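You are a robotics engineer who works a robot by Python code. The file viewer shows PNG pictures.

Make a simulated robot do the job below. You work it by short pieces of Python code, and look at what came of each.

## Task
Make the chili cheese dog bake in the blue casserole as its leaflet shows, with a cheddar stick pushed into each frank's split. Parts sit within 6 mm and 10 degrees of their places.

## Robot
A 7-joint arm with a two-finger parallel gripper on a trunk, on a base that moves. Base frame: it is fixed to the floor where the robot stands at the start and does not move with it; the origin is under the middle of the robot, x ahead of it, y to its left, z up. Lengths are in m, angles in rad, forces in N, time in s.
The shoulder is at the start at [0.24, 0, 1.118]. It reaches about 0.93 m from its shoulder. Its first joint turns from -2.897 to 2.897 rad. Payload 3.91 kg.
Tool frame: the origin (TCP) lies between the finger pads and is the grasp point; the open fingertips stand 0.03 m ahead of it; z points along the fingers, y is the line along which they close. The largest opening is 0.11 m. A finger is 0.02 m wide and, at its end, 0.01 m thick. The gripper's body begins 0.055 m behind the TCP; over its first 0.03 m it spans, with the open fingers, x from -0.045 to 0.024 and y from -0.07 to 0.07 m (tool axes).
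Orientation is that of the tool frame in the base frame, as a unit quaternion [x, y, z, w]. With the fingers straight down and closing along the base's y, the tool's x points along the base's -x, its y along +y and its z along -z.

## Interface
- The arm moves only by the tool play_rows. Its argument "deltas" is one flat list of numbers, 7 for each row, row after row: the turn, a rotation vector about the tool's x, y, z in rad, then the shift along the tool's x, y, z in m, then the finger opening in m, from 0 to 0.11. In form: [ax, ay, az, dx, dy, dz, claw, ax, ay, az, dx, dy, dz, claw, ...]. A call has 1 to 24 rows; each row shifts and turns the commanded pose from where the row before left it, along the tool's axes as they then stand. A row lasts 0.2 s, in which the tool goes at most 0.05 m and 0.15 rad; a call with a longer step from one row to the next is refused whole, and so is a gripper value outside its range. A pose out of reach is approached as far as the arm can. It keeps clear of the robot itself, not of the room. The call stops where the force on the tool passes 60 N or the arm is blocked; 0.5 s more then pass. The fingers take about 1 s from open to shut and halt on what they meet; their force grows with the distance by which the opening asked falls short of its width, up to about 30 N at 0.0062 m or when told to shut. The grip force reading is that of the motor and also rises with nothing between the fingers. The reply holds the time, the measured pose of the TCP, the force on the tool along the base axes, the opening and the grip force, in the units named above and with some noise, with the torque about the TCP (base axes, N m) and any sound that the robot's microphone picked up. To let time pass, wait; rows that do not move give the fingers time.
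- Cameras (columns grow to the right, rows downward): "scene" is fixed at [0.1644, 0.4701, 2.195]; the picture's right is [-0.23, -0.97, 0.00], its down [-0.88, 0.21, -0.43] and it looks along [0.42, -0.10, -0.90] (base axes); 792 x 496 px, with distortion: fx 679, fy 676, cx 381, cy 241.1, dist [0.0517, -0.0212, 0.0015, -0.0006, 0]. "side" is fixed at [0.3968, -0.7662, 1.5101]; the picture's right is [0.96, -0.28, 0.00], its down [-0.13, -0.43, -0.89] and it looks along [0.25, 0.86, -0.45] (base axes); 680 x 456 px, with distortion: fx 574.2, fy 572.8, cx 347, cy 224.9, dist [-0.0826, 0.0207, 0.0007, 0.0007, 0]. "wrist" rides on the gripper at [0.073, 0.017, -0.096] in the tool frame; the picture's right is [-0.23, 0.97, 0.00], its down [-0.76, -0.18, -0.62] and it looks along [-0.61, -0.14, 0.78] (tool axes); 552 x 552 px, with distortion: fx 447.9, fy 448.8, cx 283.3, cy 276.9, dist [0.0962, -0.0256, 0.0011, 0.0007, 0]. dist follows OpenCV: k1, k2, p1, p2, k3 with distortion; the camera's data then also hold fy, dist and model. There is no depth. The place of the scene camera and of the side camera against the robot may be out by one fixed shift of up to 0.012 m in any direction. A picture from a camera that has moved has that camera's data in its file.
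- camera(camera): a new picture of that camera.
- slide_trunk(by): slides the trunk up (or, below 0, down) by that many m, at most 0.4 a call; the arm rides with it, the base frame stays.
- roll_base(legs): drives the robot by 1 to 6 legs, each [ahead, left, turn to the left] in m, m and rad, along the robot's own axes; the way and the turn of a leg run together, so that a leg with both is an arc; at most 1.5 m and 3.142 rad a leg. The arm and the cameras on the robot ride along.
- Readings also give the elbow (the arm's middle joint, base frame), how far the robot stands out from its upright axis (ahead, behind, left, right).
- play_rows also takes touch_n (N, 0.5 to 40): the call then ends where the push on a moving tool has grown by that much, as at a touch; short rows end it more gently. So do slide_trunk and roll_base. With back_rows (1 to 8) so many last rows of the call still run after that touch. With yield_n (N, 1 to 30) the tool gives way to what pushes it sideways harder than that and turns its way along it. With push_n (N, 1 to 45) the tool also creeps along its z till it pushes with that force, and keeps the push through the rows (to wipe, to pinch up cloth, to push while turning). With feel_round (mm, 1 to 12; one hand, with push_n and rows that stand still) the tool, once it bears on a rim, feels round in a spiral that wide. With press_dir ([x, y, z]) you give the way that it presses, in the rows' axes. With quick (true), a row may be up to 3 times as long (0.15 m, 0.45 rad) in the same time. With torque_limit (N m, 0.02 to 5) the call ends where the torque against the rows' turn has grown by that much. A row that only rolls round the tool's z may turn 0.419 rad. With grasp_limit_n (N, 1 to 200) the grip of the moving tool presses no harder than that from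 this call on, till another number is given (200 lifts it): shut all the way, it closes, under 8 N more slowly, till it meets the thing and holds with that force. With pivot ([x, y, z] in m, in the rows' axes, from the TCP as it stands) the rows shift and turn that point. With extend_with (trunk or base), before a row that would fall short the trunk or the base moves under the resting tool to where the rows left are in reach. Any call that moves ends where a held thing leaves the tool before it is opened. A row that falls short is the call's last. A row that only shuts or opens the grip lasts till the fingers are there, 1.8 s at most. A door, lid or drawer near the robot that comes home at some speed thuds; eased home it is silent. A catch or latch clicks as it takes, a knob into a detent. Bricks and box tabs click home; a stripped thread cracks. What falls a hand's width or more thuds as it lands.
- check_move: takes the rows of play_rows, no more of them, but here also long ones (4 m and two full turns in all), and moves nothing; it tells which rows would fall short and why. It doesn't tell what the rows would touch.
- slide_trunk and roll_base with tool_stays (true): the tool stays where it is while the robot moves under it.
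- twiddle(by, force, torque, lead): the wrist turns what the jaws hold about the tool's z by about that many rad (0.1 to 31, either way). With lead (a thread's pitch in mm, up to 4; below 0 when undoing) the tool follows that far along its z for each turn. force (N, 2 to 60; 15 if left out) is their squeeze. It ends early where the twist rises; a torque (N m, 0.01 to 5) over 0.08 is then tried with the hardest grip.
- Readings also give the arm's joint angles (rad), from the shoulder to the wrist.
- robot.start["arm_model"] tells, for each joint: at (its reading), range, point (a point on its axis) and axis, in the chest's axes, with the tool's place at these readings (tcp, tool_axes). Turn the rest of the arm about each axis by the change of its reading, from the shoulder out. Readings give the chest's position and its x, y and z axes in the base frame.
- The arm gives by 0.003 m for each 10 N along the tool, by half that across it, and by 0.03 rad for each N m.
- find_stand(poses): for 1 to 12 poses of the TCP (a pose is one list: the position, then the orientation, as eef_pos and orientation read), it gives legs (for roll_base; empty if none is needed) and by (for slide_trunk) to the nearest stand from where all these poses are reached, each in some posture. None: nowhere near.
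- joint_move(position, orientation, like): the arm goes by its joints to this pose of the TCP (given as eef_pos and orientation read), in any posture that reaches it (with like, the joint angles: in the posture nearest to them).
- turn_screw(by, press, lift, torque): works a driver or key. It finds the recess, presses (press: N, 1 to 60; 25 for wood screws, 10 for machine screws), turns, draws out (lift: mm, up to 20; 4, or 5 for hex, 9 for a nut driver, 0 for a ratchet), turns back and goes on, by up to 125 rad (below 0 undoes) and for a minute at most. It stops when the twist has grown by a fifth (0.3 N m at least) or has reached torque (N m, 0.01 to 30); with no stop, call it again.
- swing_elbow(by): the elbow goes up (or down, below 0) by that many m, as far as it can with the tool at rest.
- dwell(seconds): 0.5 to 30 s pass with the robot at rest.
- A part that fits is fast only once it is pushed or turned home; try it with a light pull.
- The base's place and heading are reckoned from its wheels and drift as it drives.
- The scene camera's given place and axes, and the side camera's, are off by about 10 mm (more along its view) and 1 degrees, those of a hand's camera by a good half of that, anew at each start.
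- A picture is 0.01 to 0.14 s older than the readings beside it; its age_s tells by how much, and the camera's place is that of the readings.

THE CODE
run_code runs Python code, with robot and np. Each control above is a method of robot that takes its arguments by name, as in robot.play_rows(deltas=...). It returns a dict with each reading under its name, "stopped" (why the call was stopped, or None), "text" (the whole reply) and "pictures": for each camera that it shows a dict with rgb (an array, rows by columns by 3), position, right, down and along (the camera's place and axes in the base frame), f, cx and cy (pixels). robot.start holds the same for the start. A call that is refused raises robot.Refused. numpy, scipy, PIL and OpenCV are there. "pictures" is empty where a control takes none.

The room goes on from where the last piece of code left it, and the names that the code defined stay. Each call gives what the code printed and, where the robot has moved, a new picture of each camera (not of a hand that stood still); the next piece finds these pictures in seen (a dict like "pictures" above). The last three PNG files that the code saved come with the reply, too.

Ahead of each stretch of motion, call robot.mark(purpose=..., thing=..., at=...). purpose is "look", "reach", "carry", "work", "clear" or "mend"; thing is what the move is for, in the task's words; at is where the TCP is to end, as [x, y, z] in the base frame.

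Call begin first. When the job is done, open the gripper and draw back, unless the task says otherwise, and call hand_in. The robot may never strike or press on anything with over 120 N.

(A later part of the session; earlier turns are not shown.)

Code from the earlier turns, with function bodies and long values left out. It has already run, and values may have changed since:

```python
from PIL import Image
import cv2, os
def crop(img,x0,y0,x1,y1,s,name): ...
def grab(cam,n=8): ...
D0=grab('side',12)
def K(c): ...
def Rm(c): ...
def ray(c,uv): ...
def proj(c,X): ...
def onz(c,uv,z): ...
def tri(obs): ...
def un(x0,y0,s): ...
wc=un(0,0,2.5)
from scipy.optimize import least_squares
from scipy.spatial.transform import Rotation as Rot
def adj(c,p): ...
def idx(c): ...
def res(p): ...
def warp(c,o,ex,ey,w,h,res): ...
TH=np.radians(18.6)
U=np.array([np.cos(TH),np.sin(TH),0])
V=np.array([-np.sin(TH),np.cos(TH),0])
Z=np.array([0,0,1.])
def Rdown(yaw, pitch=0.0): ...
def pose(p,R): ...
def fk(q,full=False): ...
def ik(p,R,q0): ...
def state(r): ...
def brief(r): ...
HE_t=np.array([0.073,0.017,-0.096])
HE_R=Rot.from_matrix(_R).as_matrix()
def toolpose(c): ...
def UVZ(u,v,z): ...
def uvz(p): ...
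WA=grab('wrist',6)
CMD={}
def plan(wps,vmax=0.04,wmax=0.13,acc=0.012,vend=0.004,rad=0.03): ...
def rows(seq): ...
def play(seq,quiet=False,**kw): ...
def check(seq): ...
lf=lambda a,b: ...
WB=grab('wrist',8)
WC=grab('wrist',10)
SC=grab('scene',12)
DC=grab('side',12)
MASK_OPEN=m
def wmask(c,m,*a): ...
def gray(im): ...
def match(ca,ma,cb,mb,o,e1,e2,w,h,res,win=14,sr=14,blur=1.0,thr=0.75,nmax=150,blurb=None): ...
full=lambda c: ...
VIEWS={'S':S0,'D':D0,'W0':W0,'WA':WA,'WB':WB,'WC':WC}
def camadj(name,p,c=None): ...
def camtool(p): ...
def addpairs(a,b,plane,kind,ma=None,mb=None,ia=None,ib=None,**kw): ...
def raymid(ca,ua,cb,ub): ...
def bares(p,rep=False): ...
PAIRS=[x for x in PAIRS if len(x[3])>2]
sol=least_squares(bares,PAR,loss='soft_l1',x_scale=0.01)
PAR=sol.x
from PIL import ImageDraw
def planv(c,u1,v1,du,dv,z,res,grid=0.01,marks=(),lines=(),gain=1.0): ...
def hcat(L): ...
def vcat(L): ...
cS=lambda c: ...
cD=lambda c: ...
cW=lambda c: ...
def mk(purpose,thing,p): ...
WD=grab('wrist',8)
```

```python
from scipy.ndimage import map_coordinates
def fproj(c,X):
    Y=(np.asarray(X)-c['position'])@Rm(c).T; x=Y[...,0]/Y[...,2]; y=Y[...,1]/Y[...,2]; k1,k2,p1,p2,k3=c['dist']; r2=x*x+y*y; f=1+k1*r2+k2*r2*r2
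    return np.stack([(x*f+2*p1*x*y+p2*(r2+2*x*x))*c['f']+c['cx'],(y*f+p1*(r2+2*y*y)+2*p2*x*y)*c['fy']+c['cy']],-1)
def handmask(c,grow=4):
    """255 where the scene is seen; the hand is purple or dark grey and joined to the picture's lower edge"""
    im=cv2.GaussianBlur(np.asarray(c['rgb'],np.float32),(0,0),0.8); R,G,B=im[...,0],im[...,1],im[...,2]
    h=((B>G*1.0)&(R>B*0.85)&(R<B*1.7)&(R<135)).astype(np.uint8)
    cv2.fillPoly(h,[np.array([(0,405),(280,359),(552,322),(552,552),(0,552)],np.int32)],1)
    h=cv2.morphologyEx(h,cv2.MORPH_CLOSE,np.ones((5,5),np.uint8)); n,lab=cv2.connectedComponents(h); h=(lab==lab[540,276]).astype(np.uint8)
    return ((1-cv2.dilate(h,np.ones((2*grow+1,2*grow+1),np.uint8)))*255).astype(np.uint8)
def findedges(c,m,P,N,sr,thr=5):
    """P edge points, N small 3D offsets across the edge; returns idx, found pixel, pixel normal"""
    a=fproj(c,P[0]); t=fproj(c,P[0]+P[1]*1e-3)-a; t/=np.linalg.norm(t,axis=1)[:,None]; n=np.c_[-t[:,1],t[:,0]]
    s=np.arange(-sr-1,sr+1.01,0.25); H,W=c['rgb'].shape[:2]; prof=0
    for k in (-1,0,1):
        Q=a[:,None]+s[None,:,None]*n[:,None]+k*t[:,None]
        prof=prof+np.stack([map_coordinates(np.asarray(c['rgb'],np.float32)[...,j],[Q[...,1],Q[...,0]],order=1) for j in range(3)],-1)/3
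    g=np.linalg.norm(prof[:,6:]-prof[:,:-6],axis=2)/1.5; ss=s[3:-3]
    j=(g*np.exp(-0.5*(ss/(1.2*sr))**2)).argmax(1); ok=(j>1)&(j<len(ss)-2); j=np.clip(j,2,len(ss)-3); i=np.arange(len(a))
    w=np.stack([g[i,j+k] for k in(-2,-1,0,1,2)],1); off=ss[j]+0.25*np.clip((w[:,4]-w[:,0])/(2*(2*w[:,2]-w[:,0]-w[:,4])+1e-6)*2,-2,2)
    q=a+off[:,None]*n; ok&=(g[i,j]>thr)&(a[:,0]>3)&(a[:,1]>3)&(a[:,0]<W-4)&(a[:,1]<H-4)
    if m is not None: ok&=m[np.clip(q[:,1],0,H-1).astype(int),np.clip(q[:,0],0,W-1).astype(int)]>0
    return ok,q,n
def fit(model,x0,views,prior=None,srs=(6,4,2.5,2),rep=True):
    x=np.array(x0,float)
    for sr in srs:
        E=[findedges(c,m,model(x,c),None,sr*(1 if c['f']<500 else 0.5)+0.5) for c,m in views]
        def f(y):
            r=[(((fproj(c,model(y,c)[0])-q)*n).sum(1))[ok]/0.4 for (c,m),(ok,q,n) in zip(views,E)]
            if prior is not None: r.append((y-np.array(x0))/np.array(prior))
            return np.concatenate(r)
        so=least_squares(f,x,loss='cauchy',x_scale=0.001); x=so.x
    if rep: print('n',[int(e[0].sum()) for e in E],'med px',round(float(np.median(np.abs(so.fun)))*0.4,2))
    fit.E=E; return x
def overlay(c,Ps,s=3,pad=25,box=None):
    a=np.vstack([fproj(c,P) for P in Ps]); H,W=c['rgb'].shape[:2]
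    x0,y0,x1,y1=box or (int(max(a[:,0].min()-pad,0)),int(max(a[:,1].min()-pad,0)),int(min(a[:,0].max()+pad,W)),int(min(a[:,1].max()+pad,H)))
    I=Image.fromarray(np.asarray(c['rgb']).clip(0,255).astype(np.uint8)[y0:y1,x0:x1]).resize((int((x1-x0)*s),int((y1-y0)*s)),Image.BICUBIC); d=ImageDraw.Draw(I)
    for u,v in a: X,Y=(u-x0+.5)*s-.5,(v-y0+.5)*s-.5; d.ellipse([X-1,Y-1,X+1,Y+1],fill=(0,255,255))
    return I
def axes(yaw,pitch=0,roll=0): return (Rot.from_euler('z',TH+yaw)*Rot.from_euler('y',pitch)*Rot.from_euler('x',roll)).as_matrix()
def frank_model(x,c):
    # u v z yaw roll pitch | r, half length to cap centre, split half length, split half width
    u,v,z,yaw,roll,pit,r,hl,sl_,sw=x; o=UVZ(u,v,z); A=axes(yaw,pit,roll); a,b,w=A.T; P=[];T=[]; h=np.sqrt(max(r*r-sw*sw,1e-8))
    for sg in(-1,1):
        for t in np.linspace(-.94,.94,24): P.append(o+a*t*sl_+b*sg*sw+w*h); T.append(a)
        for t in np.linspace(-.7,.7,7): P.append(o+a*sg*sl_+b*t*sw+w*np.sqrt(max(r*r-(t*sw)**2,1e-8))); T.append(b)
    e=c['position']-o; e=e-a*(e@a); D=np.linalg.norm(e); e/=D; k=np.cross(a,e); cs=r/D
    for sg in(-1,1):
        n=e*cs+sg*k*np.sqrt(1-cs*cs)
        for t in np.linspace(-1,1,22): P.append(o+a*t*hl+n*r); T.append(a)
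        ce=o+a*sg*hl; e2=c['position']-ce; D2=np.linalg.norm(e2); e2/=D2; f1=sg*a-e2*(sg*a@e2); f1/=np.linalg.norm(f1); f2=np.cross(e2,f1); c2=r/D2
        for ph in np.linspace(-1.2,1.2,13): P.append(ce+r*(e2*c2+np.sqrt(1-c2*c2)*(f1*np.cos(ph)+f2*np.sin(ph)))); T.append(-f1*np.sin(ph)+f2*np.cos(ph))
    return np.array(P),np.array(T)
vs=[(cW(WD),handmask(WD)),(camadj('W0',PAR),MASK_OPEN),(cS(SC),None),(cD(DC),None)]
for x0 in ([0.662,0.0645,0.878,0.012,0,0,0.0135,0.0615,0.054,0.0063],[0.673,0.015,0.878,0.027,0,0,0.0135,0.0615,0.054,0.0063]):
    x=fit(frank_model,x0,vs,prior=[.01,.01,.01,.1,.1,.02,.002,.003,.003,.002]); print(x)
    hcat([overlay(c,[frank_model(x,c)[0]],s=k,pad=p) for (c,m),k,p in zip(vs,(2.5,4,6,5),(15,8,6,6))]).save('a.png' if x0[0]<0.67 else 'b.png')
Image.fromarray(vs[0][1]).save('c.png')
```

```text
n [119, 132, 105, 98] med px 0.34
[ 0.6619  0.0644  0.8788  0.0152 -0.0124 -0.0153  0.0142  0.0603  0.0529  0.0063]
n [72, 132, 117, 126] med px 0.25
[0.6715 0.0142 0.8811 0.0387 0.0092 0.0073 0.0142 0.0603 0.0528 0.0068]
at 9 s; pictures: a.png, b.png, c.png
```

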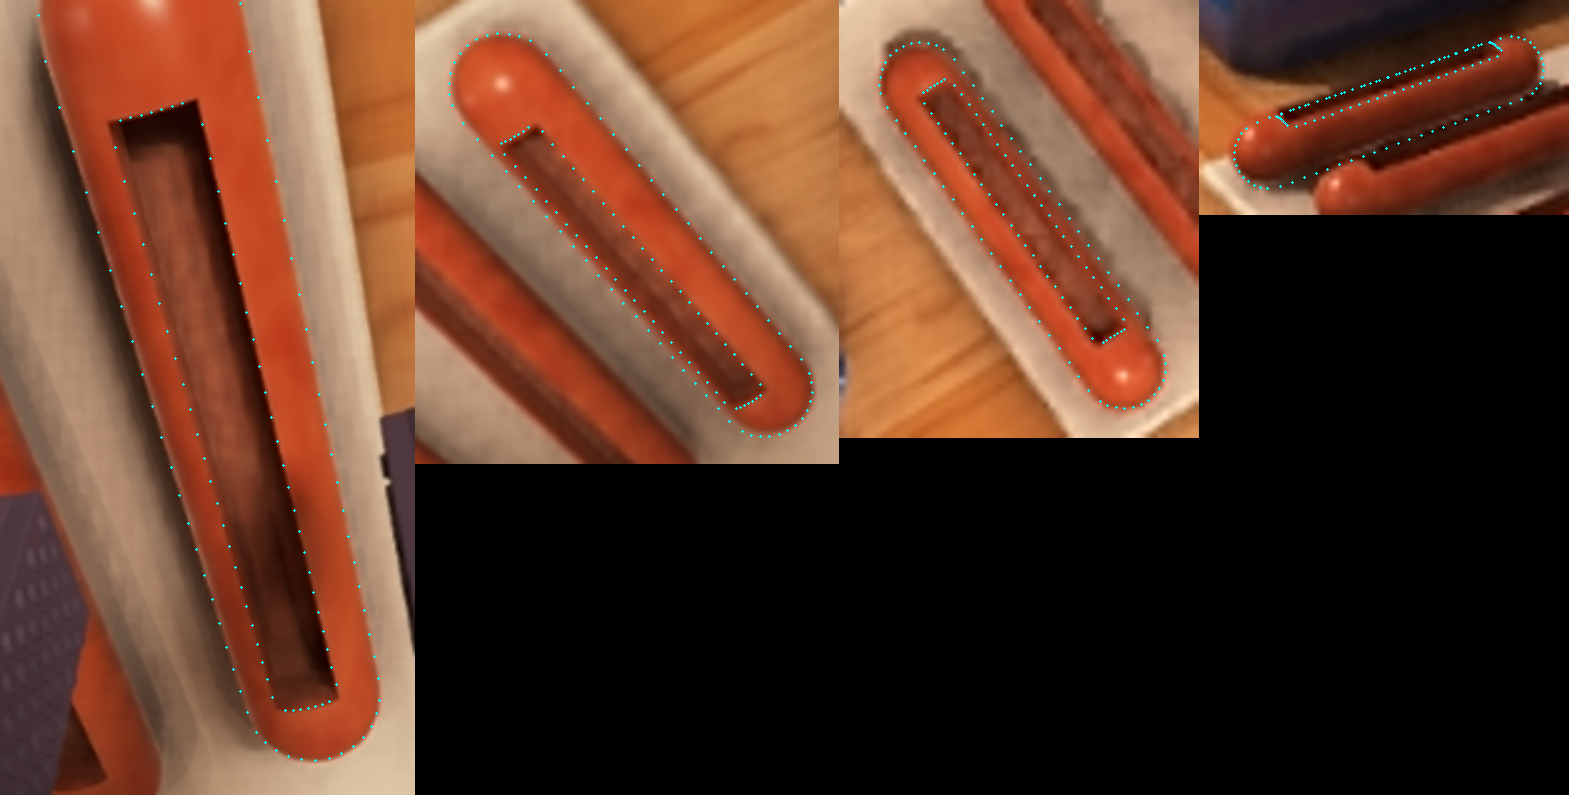

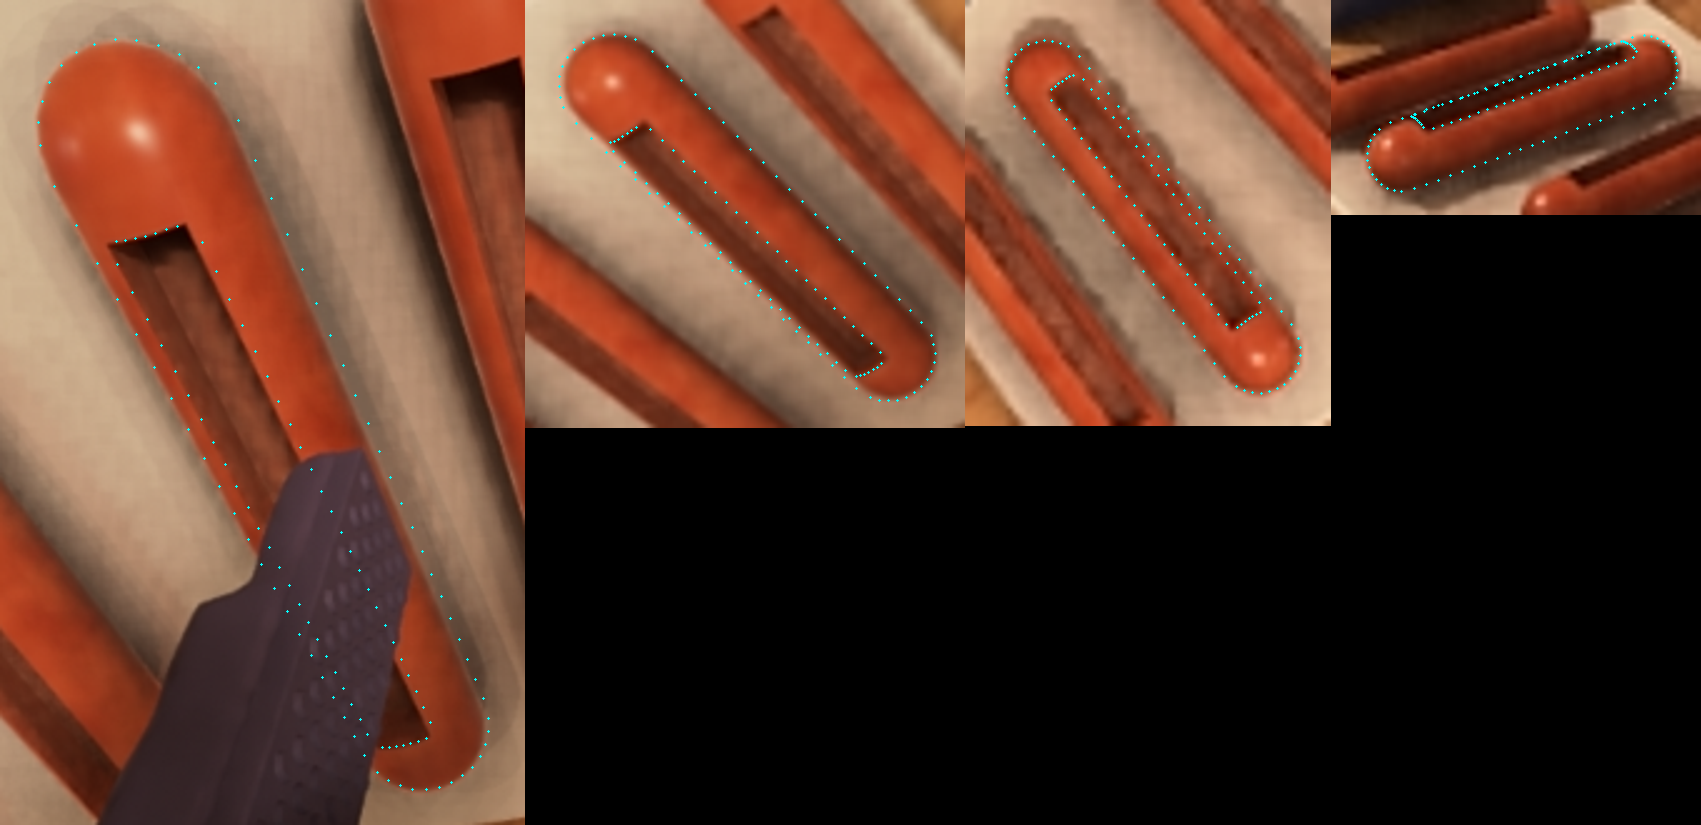

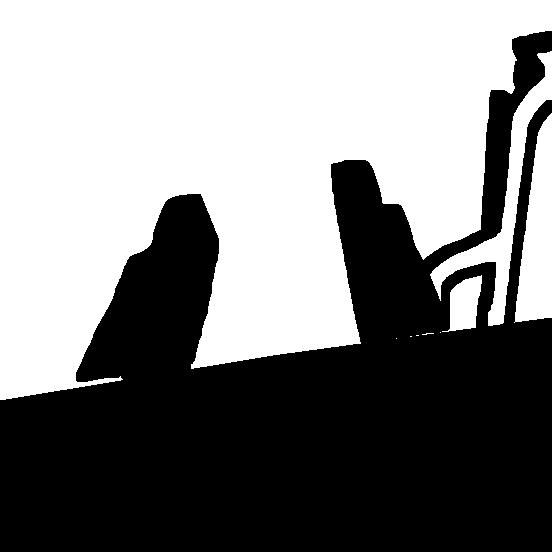

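```python
VIEWS['WD']=WD; MD=handmask(WD)
addpairs('W0','WD',(UVZ(0.80,0.17,0.857),-V,-U,0.12,0.24,0.0005),'table',mb=MD,sr=14,thr=0.7)
addpairs('WB','WD',(UVZ(0.80,0.24,0.889),-V,-U,0.12,0.2,0.0004),'chili',mb=MD,sr=14,win=10,thr=0.6)
PAIRS=[x for x in PAIRS if len(x[3])>2]
TIPS=[(0.1098,-1,1,wc(243,543)),(0.1098,-1,-1,wc(310,660)),(0.1098,1,1,wc(1127,352)),(0.1098,1,-1,wc(1125,497)),(0.042,-1,1,wc(493,491)),(0.042,-1,-1,wc(539,612)),(0.042,1,1,wc(834,418))]
FR0=np.array([[0.662,0.0644,0.015],[0.6715,0.0142,0.035],[0.70,-0.049,0.12],[0.70,-0.113,-0.085],[0.70,-0.174,0.02],[0.601,-0.126,np.pi/2]])
FV=[['WD','W0','S','D'],['WD','W0','S','D'],['W0','S','D'],['S','D'],['S','D'],['S','D']]
FIM={'S':SC,'D':DC}; FM={'WD':MD,'W0':MASK_OPEN}
armS=np.full((496,792),255,np.uint8); cv2.fillPoly(armS,[np.array([(320,222),(380,212),(490,180),(560,170),(600,200),(595,400),(545,400),(540,238),(490,231),(470,229),(403,250),(385,265),(380,310),(300,290)],np.int32)],0); FM['S']=armS
def fx(q,i): return np.r_[q[9+3*i:11+3*i],q[3],q[11+3*i],0,0,q[4:8]]
Qx=np.r_[0.001,0.03,0.01, 0.88,0.014,0.0605,0.053,0.0065,0, FR0.ravel()]
def joint(P0,Q0_,sr):
    C={k:camadj(k,P0,FIM.get(k)) for k in ['WD','W0','S','D']}
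    E={(i,k):findedges(C[k],FM.get(k),frank_model(fx(Q0_,i),C[k]),None,sr*(1 if k[0]=='W' else .5)+.5) for i in range(6) for k in FV[i]}
    def f(y):
        p,q=y[:len(P0)],y[len(P0):]; C={k:camadj(k,p,FIM.get(k)) for k in ['WD','W0','S','D']}
        r=[bares2(p,q)]
        for (i,k),(ok,e,n) in E.items(): r.append((((fproj(C[k],frank_model(fx(q,i),C[k])[0])-e)*n).sum(1))[ok]/0.8)
        return np.concatenate(r)
    so=least_squares(f,np.r_[P0,Q0_],loss='soft_l1',x_scale=0.003,max_nfev=12); return so.x[:len(P0)],so.x[len(P0):],so
def tipres(p,q): return fproj(camtool(p),np.array([[sx*q[2],sy*(g/2+q[0]),q[1]] for g,sy,sx,uv in TIPS]))-np.array([t[3] for t in TIPS])
def bares2(p,q):
    r=[]; C={k:camadj(k,p) for k in VIEWS}
    for a,b,kind,ua,ub in PAIRS:
        A,B,gap,ta,tb,sn=raymid(C[a],ua,C[b],ub); sig=0.4*np.hypot(ta/C[a]['f'],tb/C[b]['f']); r.append(gap/sig); z=(A[:,2]+B[:,2])/2
        if kind=='chili': r.append((z-p[22])/np.hypot(sig/sn,0.002))
        if kind=='table': r.append((z-p[21])/(sig/sn))
        if kind=='floor': r.append(z/(sig/sn))
    r.append(tipres(p,q).ravel()/0.4); r.append((q[:3]-[0.001,0.03,0.01])/[0.001,0.0005,0.0005]); r.append(q[8:9]/0.001)
    r+= [p[0:3]/0.01,p[3:6]/0.015,p[6:9]/0.01,p[9:12]/0.015,p[12:15]/0.004,p[15:18]/0.008,p[18:20]/0.003,p[20:21]/0.005,p[23:24]/0.001]
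    return np.concatenate(r)
import time; t0=time.time()
def frank_model(x,c):
    u,v,z,yaw,roll,pit,r,hl,sl_,sw=x; o=UVZ(u,v,z); a,b,w=axes(yaw,pit,roll).T; P=[];T=[]; h=np.sqrt(max(r*r-sw*sw,1e-8)); O=np.outer
    t1=np.linspace(-.94,.94,24); t2=np.linspace(-.7,.7,7); t3=np.linspace(-1,1,22); ph=np.linspace(-1.2,1.2,13)
    for sg in(-1,1):
        P+=[o+O(t1*sl_,a)+b*sg*sw+w*h, o+a*sg*sl_+O(t2*sw,b)+O(np.sqrt(np.maximum(r*r-(t2*sw)**2,1e-8)),w)]; T+=[np.tile(a,(24,1)),np.tile(b,(7,1))]
    e=c['position']-o; e=e-a*(e@a); D=np.linalg.norm(e); e/=D; k=np.cross(a,e); cs=r/D
    for sg in(-1,1):
        n=e*cs+sg*k*np.sqrt(1-cs*cs); P.append(o+O(t3*hl,a)+n*r); T.append(np.tile(a,(22,1)))
        ce=o+a*sg*hl; e2=c['position']-ce; D2=np.linalg.norm(e2); e2/=D2; f1=sg*a-e2*(sg*a@e2); f1/=np.linalg.norm(f1); f2=np.cross(e2,f1); c2=r/D2
        P.append(ce+r*(e2*c2+np.sqrt(1-c2*c2)*(O(np.cos(ph),f1)+O(np.sin(ph),f2)))); T.append(O(-np.sin(ph),f1)+O(np.cos(ph),f2))
    return np.vstack(P),np.vstack(T)
for sr in (5,3):
    PAR,Qx,so=joint(PAR,Qx,sr); print(so.cost,time.time()-t0)
print(PAR); print(Qx[:9]); print(Qx[9:].reshape(6,3)); print(tipres(PAR,Qx)); _=bares(PAR,True)
hcat([overlay(camadj(k,PAR,FIM.get(k)),[frank_model(fx(Qx,i),camadj(k,PAR))[0] for i in range(6) if k in FV[i]],s=s_,pad=8) for k,s_ in [('WD',2.5),('S',5)]]).save('a.png')
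```

```text
W0 WD table 14 [-0.2358  0.0928]
WB WD chili 4 [ 2.1547 -0.298 ]
998.9311799244074 15.417893171310425
634.7566329458823 23.117361307144165
[ 0.0035  0.0049 -0.0168 -0.0146  0.0093 -0.0119  0.0107  0.0032 -0.0068 -0.0032 -0.0117  0.0086 -0.0014  0.0038 -0.0017  0.0022 -0.0054 -0.0017
  0.0016 -0.0012  0.0039  0.8587  0.8899 -0.    ]
[ 0.0011  0.0302  0.0096  0.8801  0.0139  0.0608  0.053   0.0063 -0.    ]
[[ 0.6617  0.0652  0.0129]
 [ 0.6725  0.0136  0.0403]
 [ 0.7018 -0.0509  0.1071]
 [ 0.7024 -0.1166 -0.1053]
 [ 0.7018 -0.177   0.0293]
 [ 0.6019 -0.1249  1.5836]]
[[ 0.0331 -0.5305]
 [ 0.0383 -1.2585]
 [-0.1599  0.4358]
 [-0.0312  0.2094]
 [-0.6723  0.1186]
 [ 0.3454  0.3591]
 [ 0.5646  0.0305]]
WB WC chili 40 gap 0.03 0.16 z 0.8878
WA WB chili 47 gap -0.0 0.33 z 0.8907
W0 WB chili 78 gap -0.09 0.15 z 0.8887
W0 WA chili 30 gap 0.24 0.7 z 0.8903
S WB chili 133 gap 0.16 0.27 z 0.8896
S WA chili 78 gap -0.17 0.3 z 0.8902
S W0 chili 69 gap -0.02 0.22 z 0.8888
S WC chili 33 gap -0.05 0.26 z 0.8889
WB WC free 8 gap -0.62 0.44 z 0.8971
S WC free 61 gap -0.1 0.35 z 0.9179
D WC free 66 gap 0.05 0.63 z 0.9198
S D free 142 gap -0.05 0.27 z 1.0058
W0 WA floor 29 gap 0.3 0.64 z 0.0091
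S WA floor 9 gap -0.67 3.02 z -0.0009
W0 WA table 19 gap -0.06 0.5 z 0.8583
S D free 21 gap 0.12 0.72 z 0.8804
W0 WD table 14 gap 0.05 0.32 z 0.859
WB WD chili 4 gap -0.86 0.67 z 0.8883
[[ 2.5686 -1.854 ]
 [ 3.4143 -0.6683]
 [-4.1083  0.4095]
 [-3.649   2.3085]]
at 9 s; pictures: a.png
```

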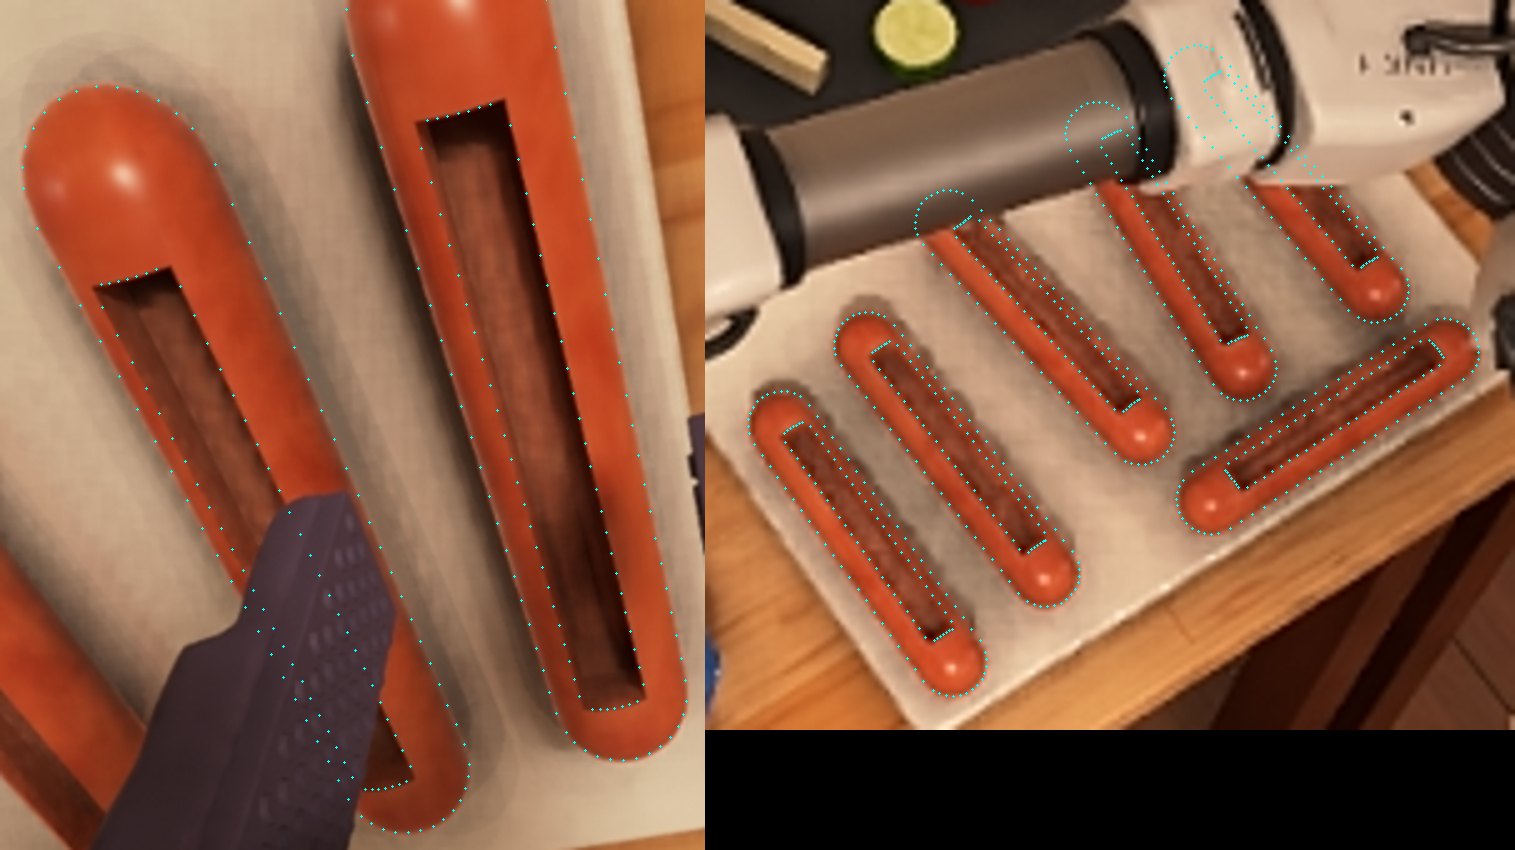

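```python
def dish_model(x,c):
    u,v,z,yaw,hu,hv,r=x; o=UVZ(u,v,z); a,b,w=axes(yaw).T; P=[];T=[]
    for d,t,hd,ht in [(a,b,hu,hv),(-a,b,hu,hv),(b,a,hv,hu),(-b,a,hv,hu)]:
        ce=o+d*hd; e=c['position']-ce; e-=t*(e@t); e/=np.linalg.norm(e); k=np.cross(t,e)
        if k[2]<0: k=-k
        s=np.linspace(-1,1,40)*(ht-0.02); P.append(ce+np.outer(s,t)+k*r); T.append(np.tile(t,(40,1)))
    return np.vstack(P),np.vstack(T)
vs=[(cW(WB),MASK_OPEN),(cW(WA),MASK_OPEN),(cW(WC),MASK_OPEN),(cS(seen['scene']),None),(cD(D0),None),(camadj('W0',PAR),MASK_OPEN)]
DISH=fit(dish_model,[0.7495,0.3125,0.906,0,0.113,0.160,0.004],vs,prior=[.01,.01,.01,.05,.005,.005,.001]); print(DISH)
hcat([overlay(c,[dish_model(DISH,c)[0]],s=k,pad=8) for (c,m),k in zip([vs[0],vs[3]],(1.6,4))]).save('a.png')
def places(D):
    a,b,_=axes(D[3]).T; o=UVZ(D[0],D[1],0); F=[];Pk=[]
    for i in range(6):
        sg=-1 if i%2==0 else 1; v=(2.5-i)*0.048
        F.append(uvz(o+b*v+a*sg*0.024)[:2]); Pk.append(uvz(o+b*v-a*sg*0.079)[:2])
    return np.array(F),np.array(Pk)
FP,PP=places(DISH); print(FP,PP)
circ=lambda c,r:[(c[0]+r*np.cos(t),c[1]+r*np.sin(t)) for t in np.linspace(0,2*np.pi,30)]
caps=lambda c:[(c[0]+0.061+0.014*np.cos(t),c[1]+0.014*np.sin(t)) for t in np.linspace(-np.pi/2,np.pi/2,12)]+[(c[0]-0.061+0.014*np.cos(t),c[1]+0.014*np.sin(t)) for t in np.linspace(np.pi/2,1.5*np.pi,12)]+[(c[0]+0.061,c[1]-0.014)]
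LN=[circ(c,0.019) for c in PP]+[caps(c) for c in FP]
vcat([planv(c,0.88,0.49,0.26,0.36,0.889,0.00035,0.02,lines=LN,gain=1.4) for c in (cW(WB),cS(seen['scene']))]).save('b.png')
```

```text
n [103, 95, 43, 160, 159, 91] med px 0.22
[0.7481 0.3123 0.9058 0.0081 0.1126 0.1589 0.0063]
[[0.7231 0.4321]
 [0.7715 0.3845]
 [0.7239 0.3362]
 [0.7723 0.2885]
 [0.7247 0.2402]
 [0.773  0.1925]] [[0.8261 0.433 ]
 [0.6685 0.3837]
 [0.8269 0.337 ]
 [0.6693 0.2877]
 [0.8277 0.241 ]
 [0.67   0.1917]]
at 9 s; pictures: a.png, b.png
```

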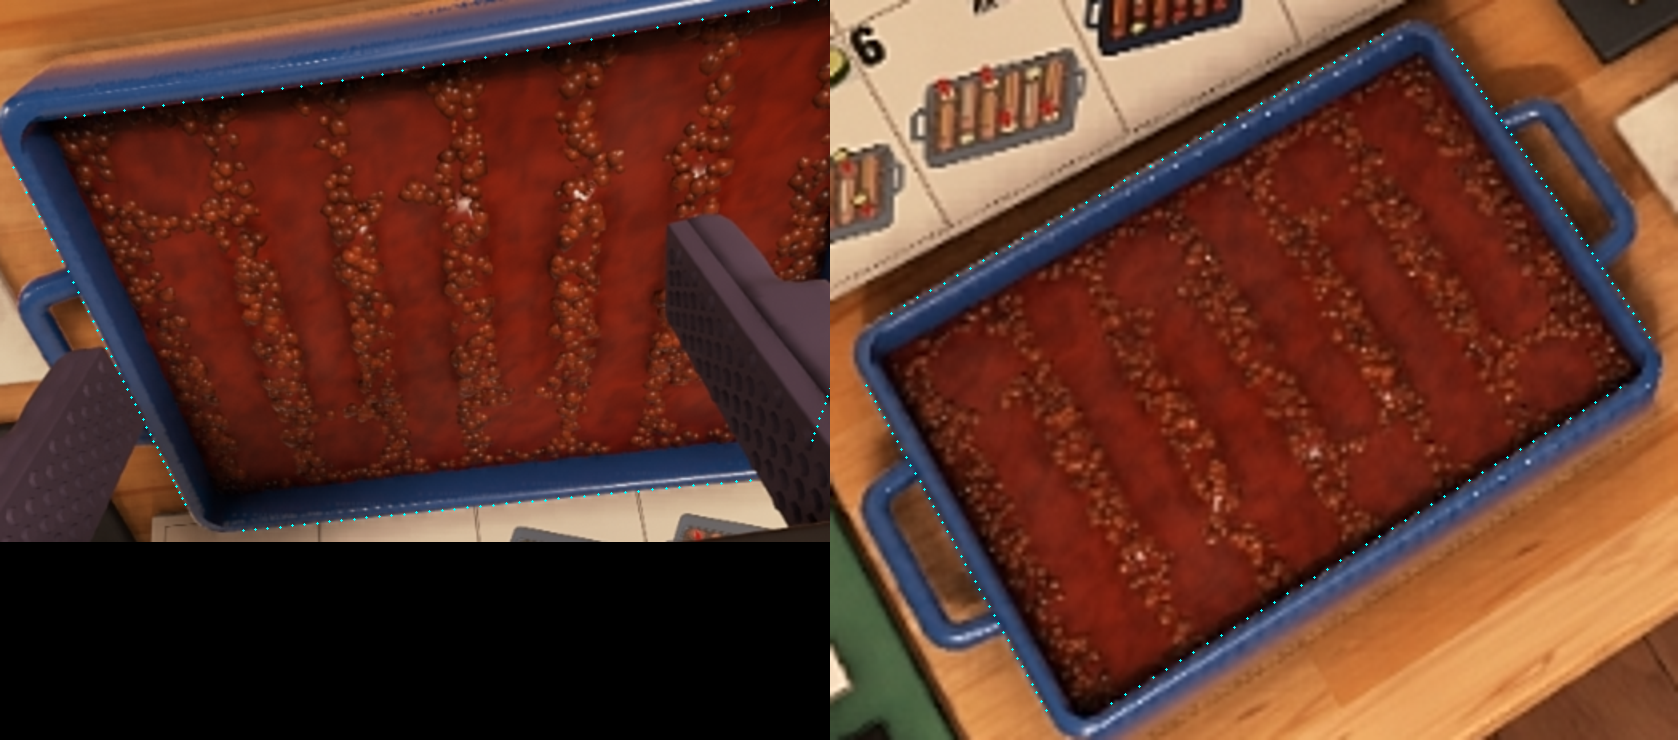

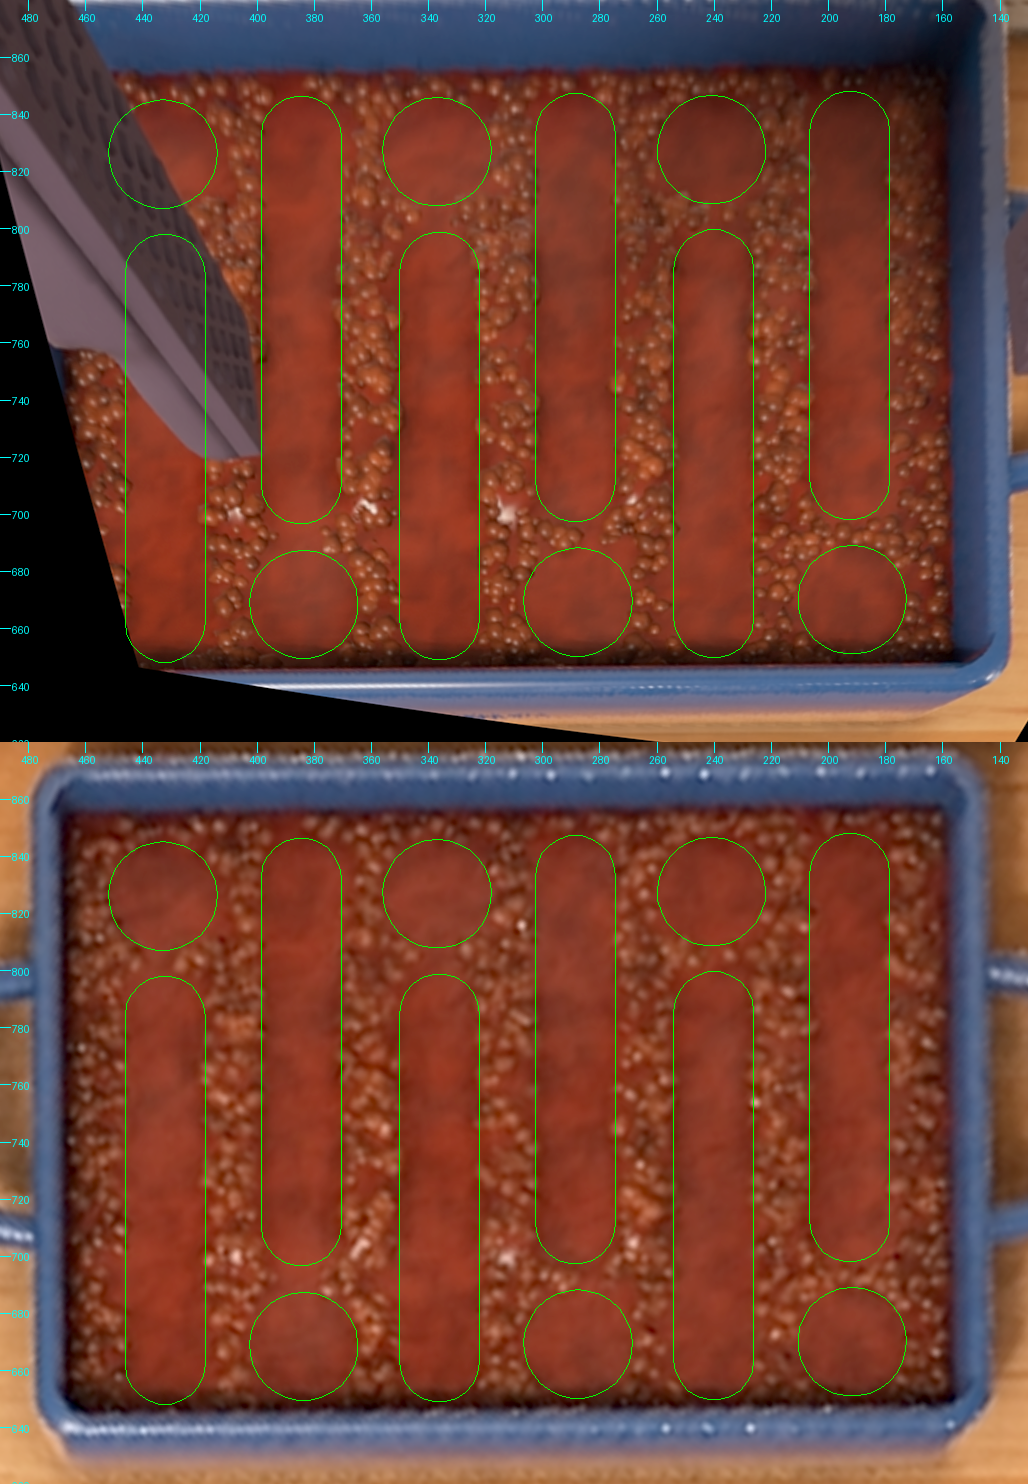

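```python
ct=camtool(PAR)
def onx(c,uv,x):
    d=ray(c,uv); t=(x-c['position'][0])/d[:,0]; return c['position']+d*t[:,None]
print(onx(ct,[wc(*q) for q in [(834,418),(890,405),(920,420),(948,515),(995,520),(1020,600),(1060,690),(1108,825),(905,875)]],0.0096)-[0,0.021,0])
FR=Qx[9:].reshape(6,3).copy(); FD=Qx[4:8].copy(); ZF=0.880
def shut(g=0.0,**kw): return play([(CMD['p'],CMD['R'],g)],**kw)
i=0; pg=UVZ(FR[i,0],FR[i,1],0.905); Rg=Rdown(TH+FR[i,2])
mk('reach','frank',pg)
r=play(plan([(pg+0.03*Z,Rg,0.042),(pg,Rg,0.042)]))
r=shut(grasp_limit_n=10)
WE=grab('wrist',4)
```

```text
[[ 0.0096  0.001   0.0303]
 [ 0.0096  0.0078  0.0305]
 [ 0.0096  0.0106  0.025 ]
 [ 0.0096  0.0104  0.0033]
 [ 0.0096  0.0146  0.0006]
 [ 0.0096  0.0141 -0.0133]
 [ 0.0096  0.0145 -0.0264]
 [ 0.0096  0.0141 -0.0414]
 [ 0.0096 -0.0003 -0.0433]]
t 10.5 stop None p [0.6045 0.2747 0.9046] uv [0.6605 0.0675] yaw 19.34 z [-0.0003  0.002  -1.    ] F [0.0, 0.2, -0.4] T [-0.03, 0.0, -0.01] g 0.0423 0.2 q [1.049, 1.552, -1.571, 2.258, -1.585, 1.581, -1.948]
   ["joints allow a turn about the tool's z of: [4.887, -1.047]"]
   cam-tool uvz [0.6608 0.0669 0.9032] err mm [-0.9  1.7 -1.8] deg [ 0.12  0.09 -0.02]
t 12.3 stop None p [0.6052 0.2736 0.9053] uv [0.6609 0.0663] yaw 19.34 z [-0.0003  0.002  -1.    ] F [0.0, -0.1, -0.9] T [0.03, 0.01, 0.02] g 0.0274 8.3 q [1.049, 1.553, -1.569, 2.258, -1.581, 1.581, -1.948]
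   ['mean force: [-0.07, 0.27, 0.0]', "joints allow a turn about the tool's z of: [4.887, -1.047]"]
   cam-tool uvz [0.6597 0.0658 0.9046] err mm [-2.   0.6 -0.4] deg [ 0.14 -0.02 -0.07]
at 12 s; pictures: scene, wrist, side
```

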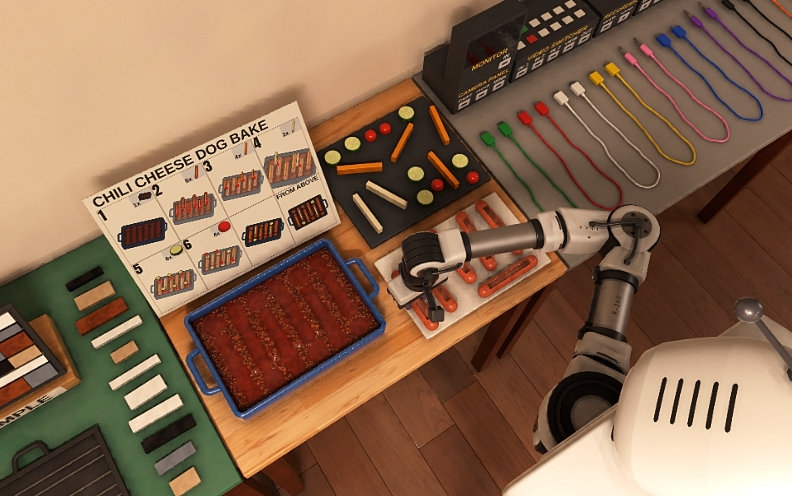

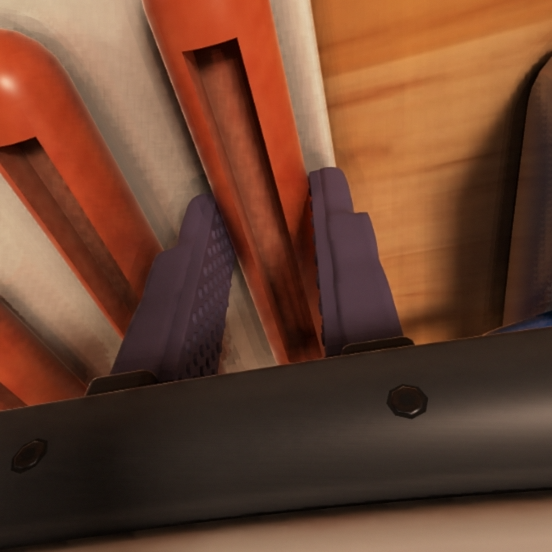

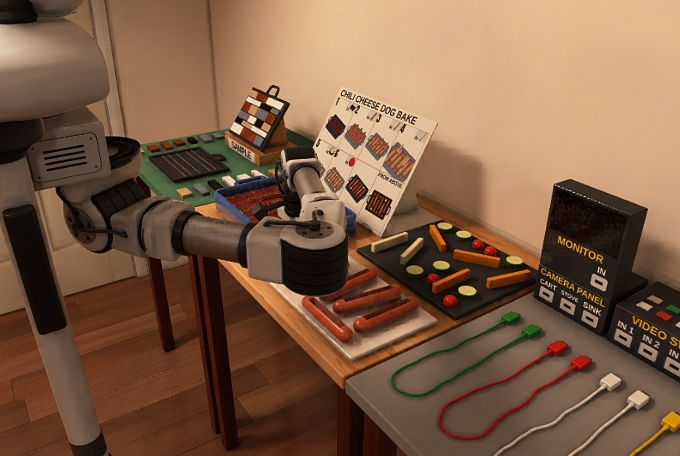

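```python
def camat(c,p,R):
    d=dict(c); d['position']=p+R@(HE_t+PAR[12:15]); d['right'],d['down'],d['along']=HE_R@Rot.from_rotvec(PAR[15:18]).as_matrix().T@R.T; return d
def cC(c): return camat(c,CMD['p'],CMD['R'])
def frank6(x,c): return frank_model(np.r_[x,FD],c)
def fitfrank(c,x0,prior=(.005,.005,.003,.1,.2,.03),m=None,name=None,**kw):
    x=fit(frank6,x0,[(c,handmask(c) if m is None else m)],prior=list(prior),**kw)
    if name: overlay(c,[frank6(x,c)[0]],s=2.5,box=(80,0,480,400)).save(name)
    return x
x=fitfrank(cC(WE),[FR[0,0],FR[0,1],0.880,FR[0,2],0,0],name='a.png'); print('in hand',x[:3]-uvz(CMD['p']),x[3:]-[FR[0,2],0,0])
Rp=Rdown(TH+DISH[3]); ph=UVZ(*FP[0],0.955)
mk('carry','frank',UVZ(*FP[0],0.925))
r=play(plan([(CMD['p']+0.085*Z,CMD['R'],0),(UVZ(*FP[0],0.99),Rp,0),(ph,Rp,0)],rad=0.04))
WF=grab('wrist',4)
x=fitfrank(cC(WF),[FP[0,0],FP[0,1],0.930,DISH[3],0,0],name='b.png'); print('in hand',x[:3]-uvz(CMD['p']),x[3:]-[DISH[3],0,0])
planv(cC(WF),0.88,0.50,0.26,0.26,0.889,0.0003,0.01,lines=LN,gain=1.4).save('c.png')
```

```text
n [87] med px 0.12
in hand [ 0.0001 -0.0003 -0.0236] [ 0.0017 -0.0154  0.0047]
t 16.1 stop None p [0.5457 0.6426 0.9555] uv [0.7222 0.435 ] yaw 19.34 z [-0.0003  0.002  -1.    ] F [0.3, 0.1, -1.7] T [0.0, -0.02, 0.0] g 0.0274 8.2 q [-0.019, 1.67, -1.564, 1.443, -1.473, 1.588, -1.691]
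   ["joints allow a turn about the tool's z of: [4.712, -1.222]"]
   cam-tool uvz [0.7227 0.4335 0.9544] err mm [-0.4  1.4 -0.6] deg [0.02 0.04 0.16]
n [76] med px 0.21
in hand [-0.0001 -0.0001 -0.023 ] [ 0.0002 -0.0052  0.0102]
at 16 s; pictures: scene, wrist, side, a.png, b.png, c.png
```

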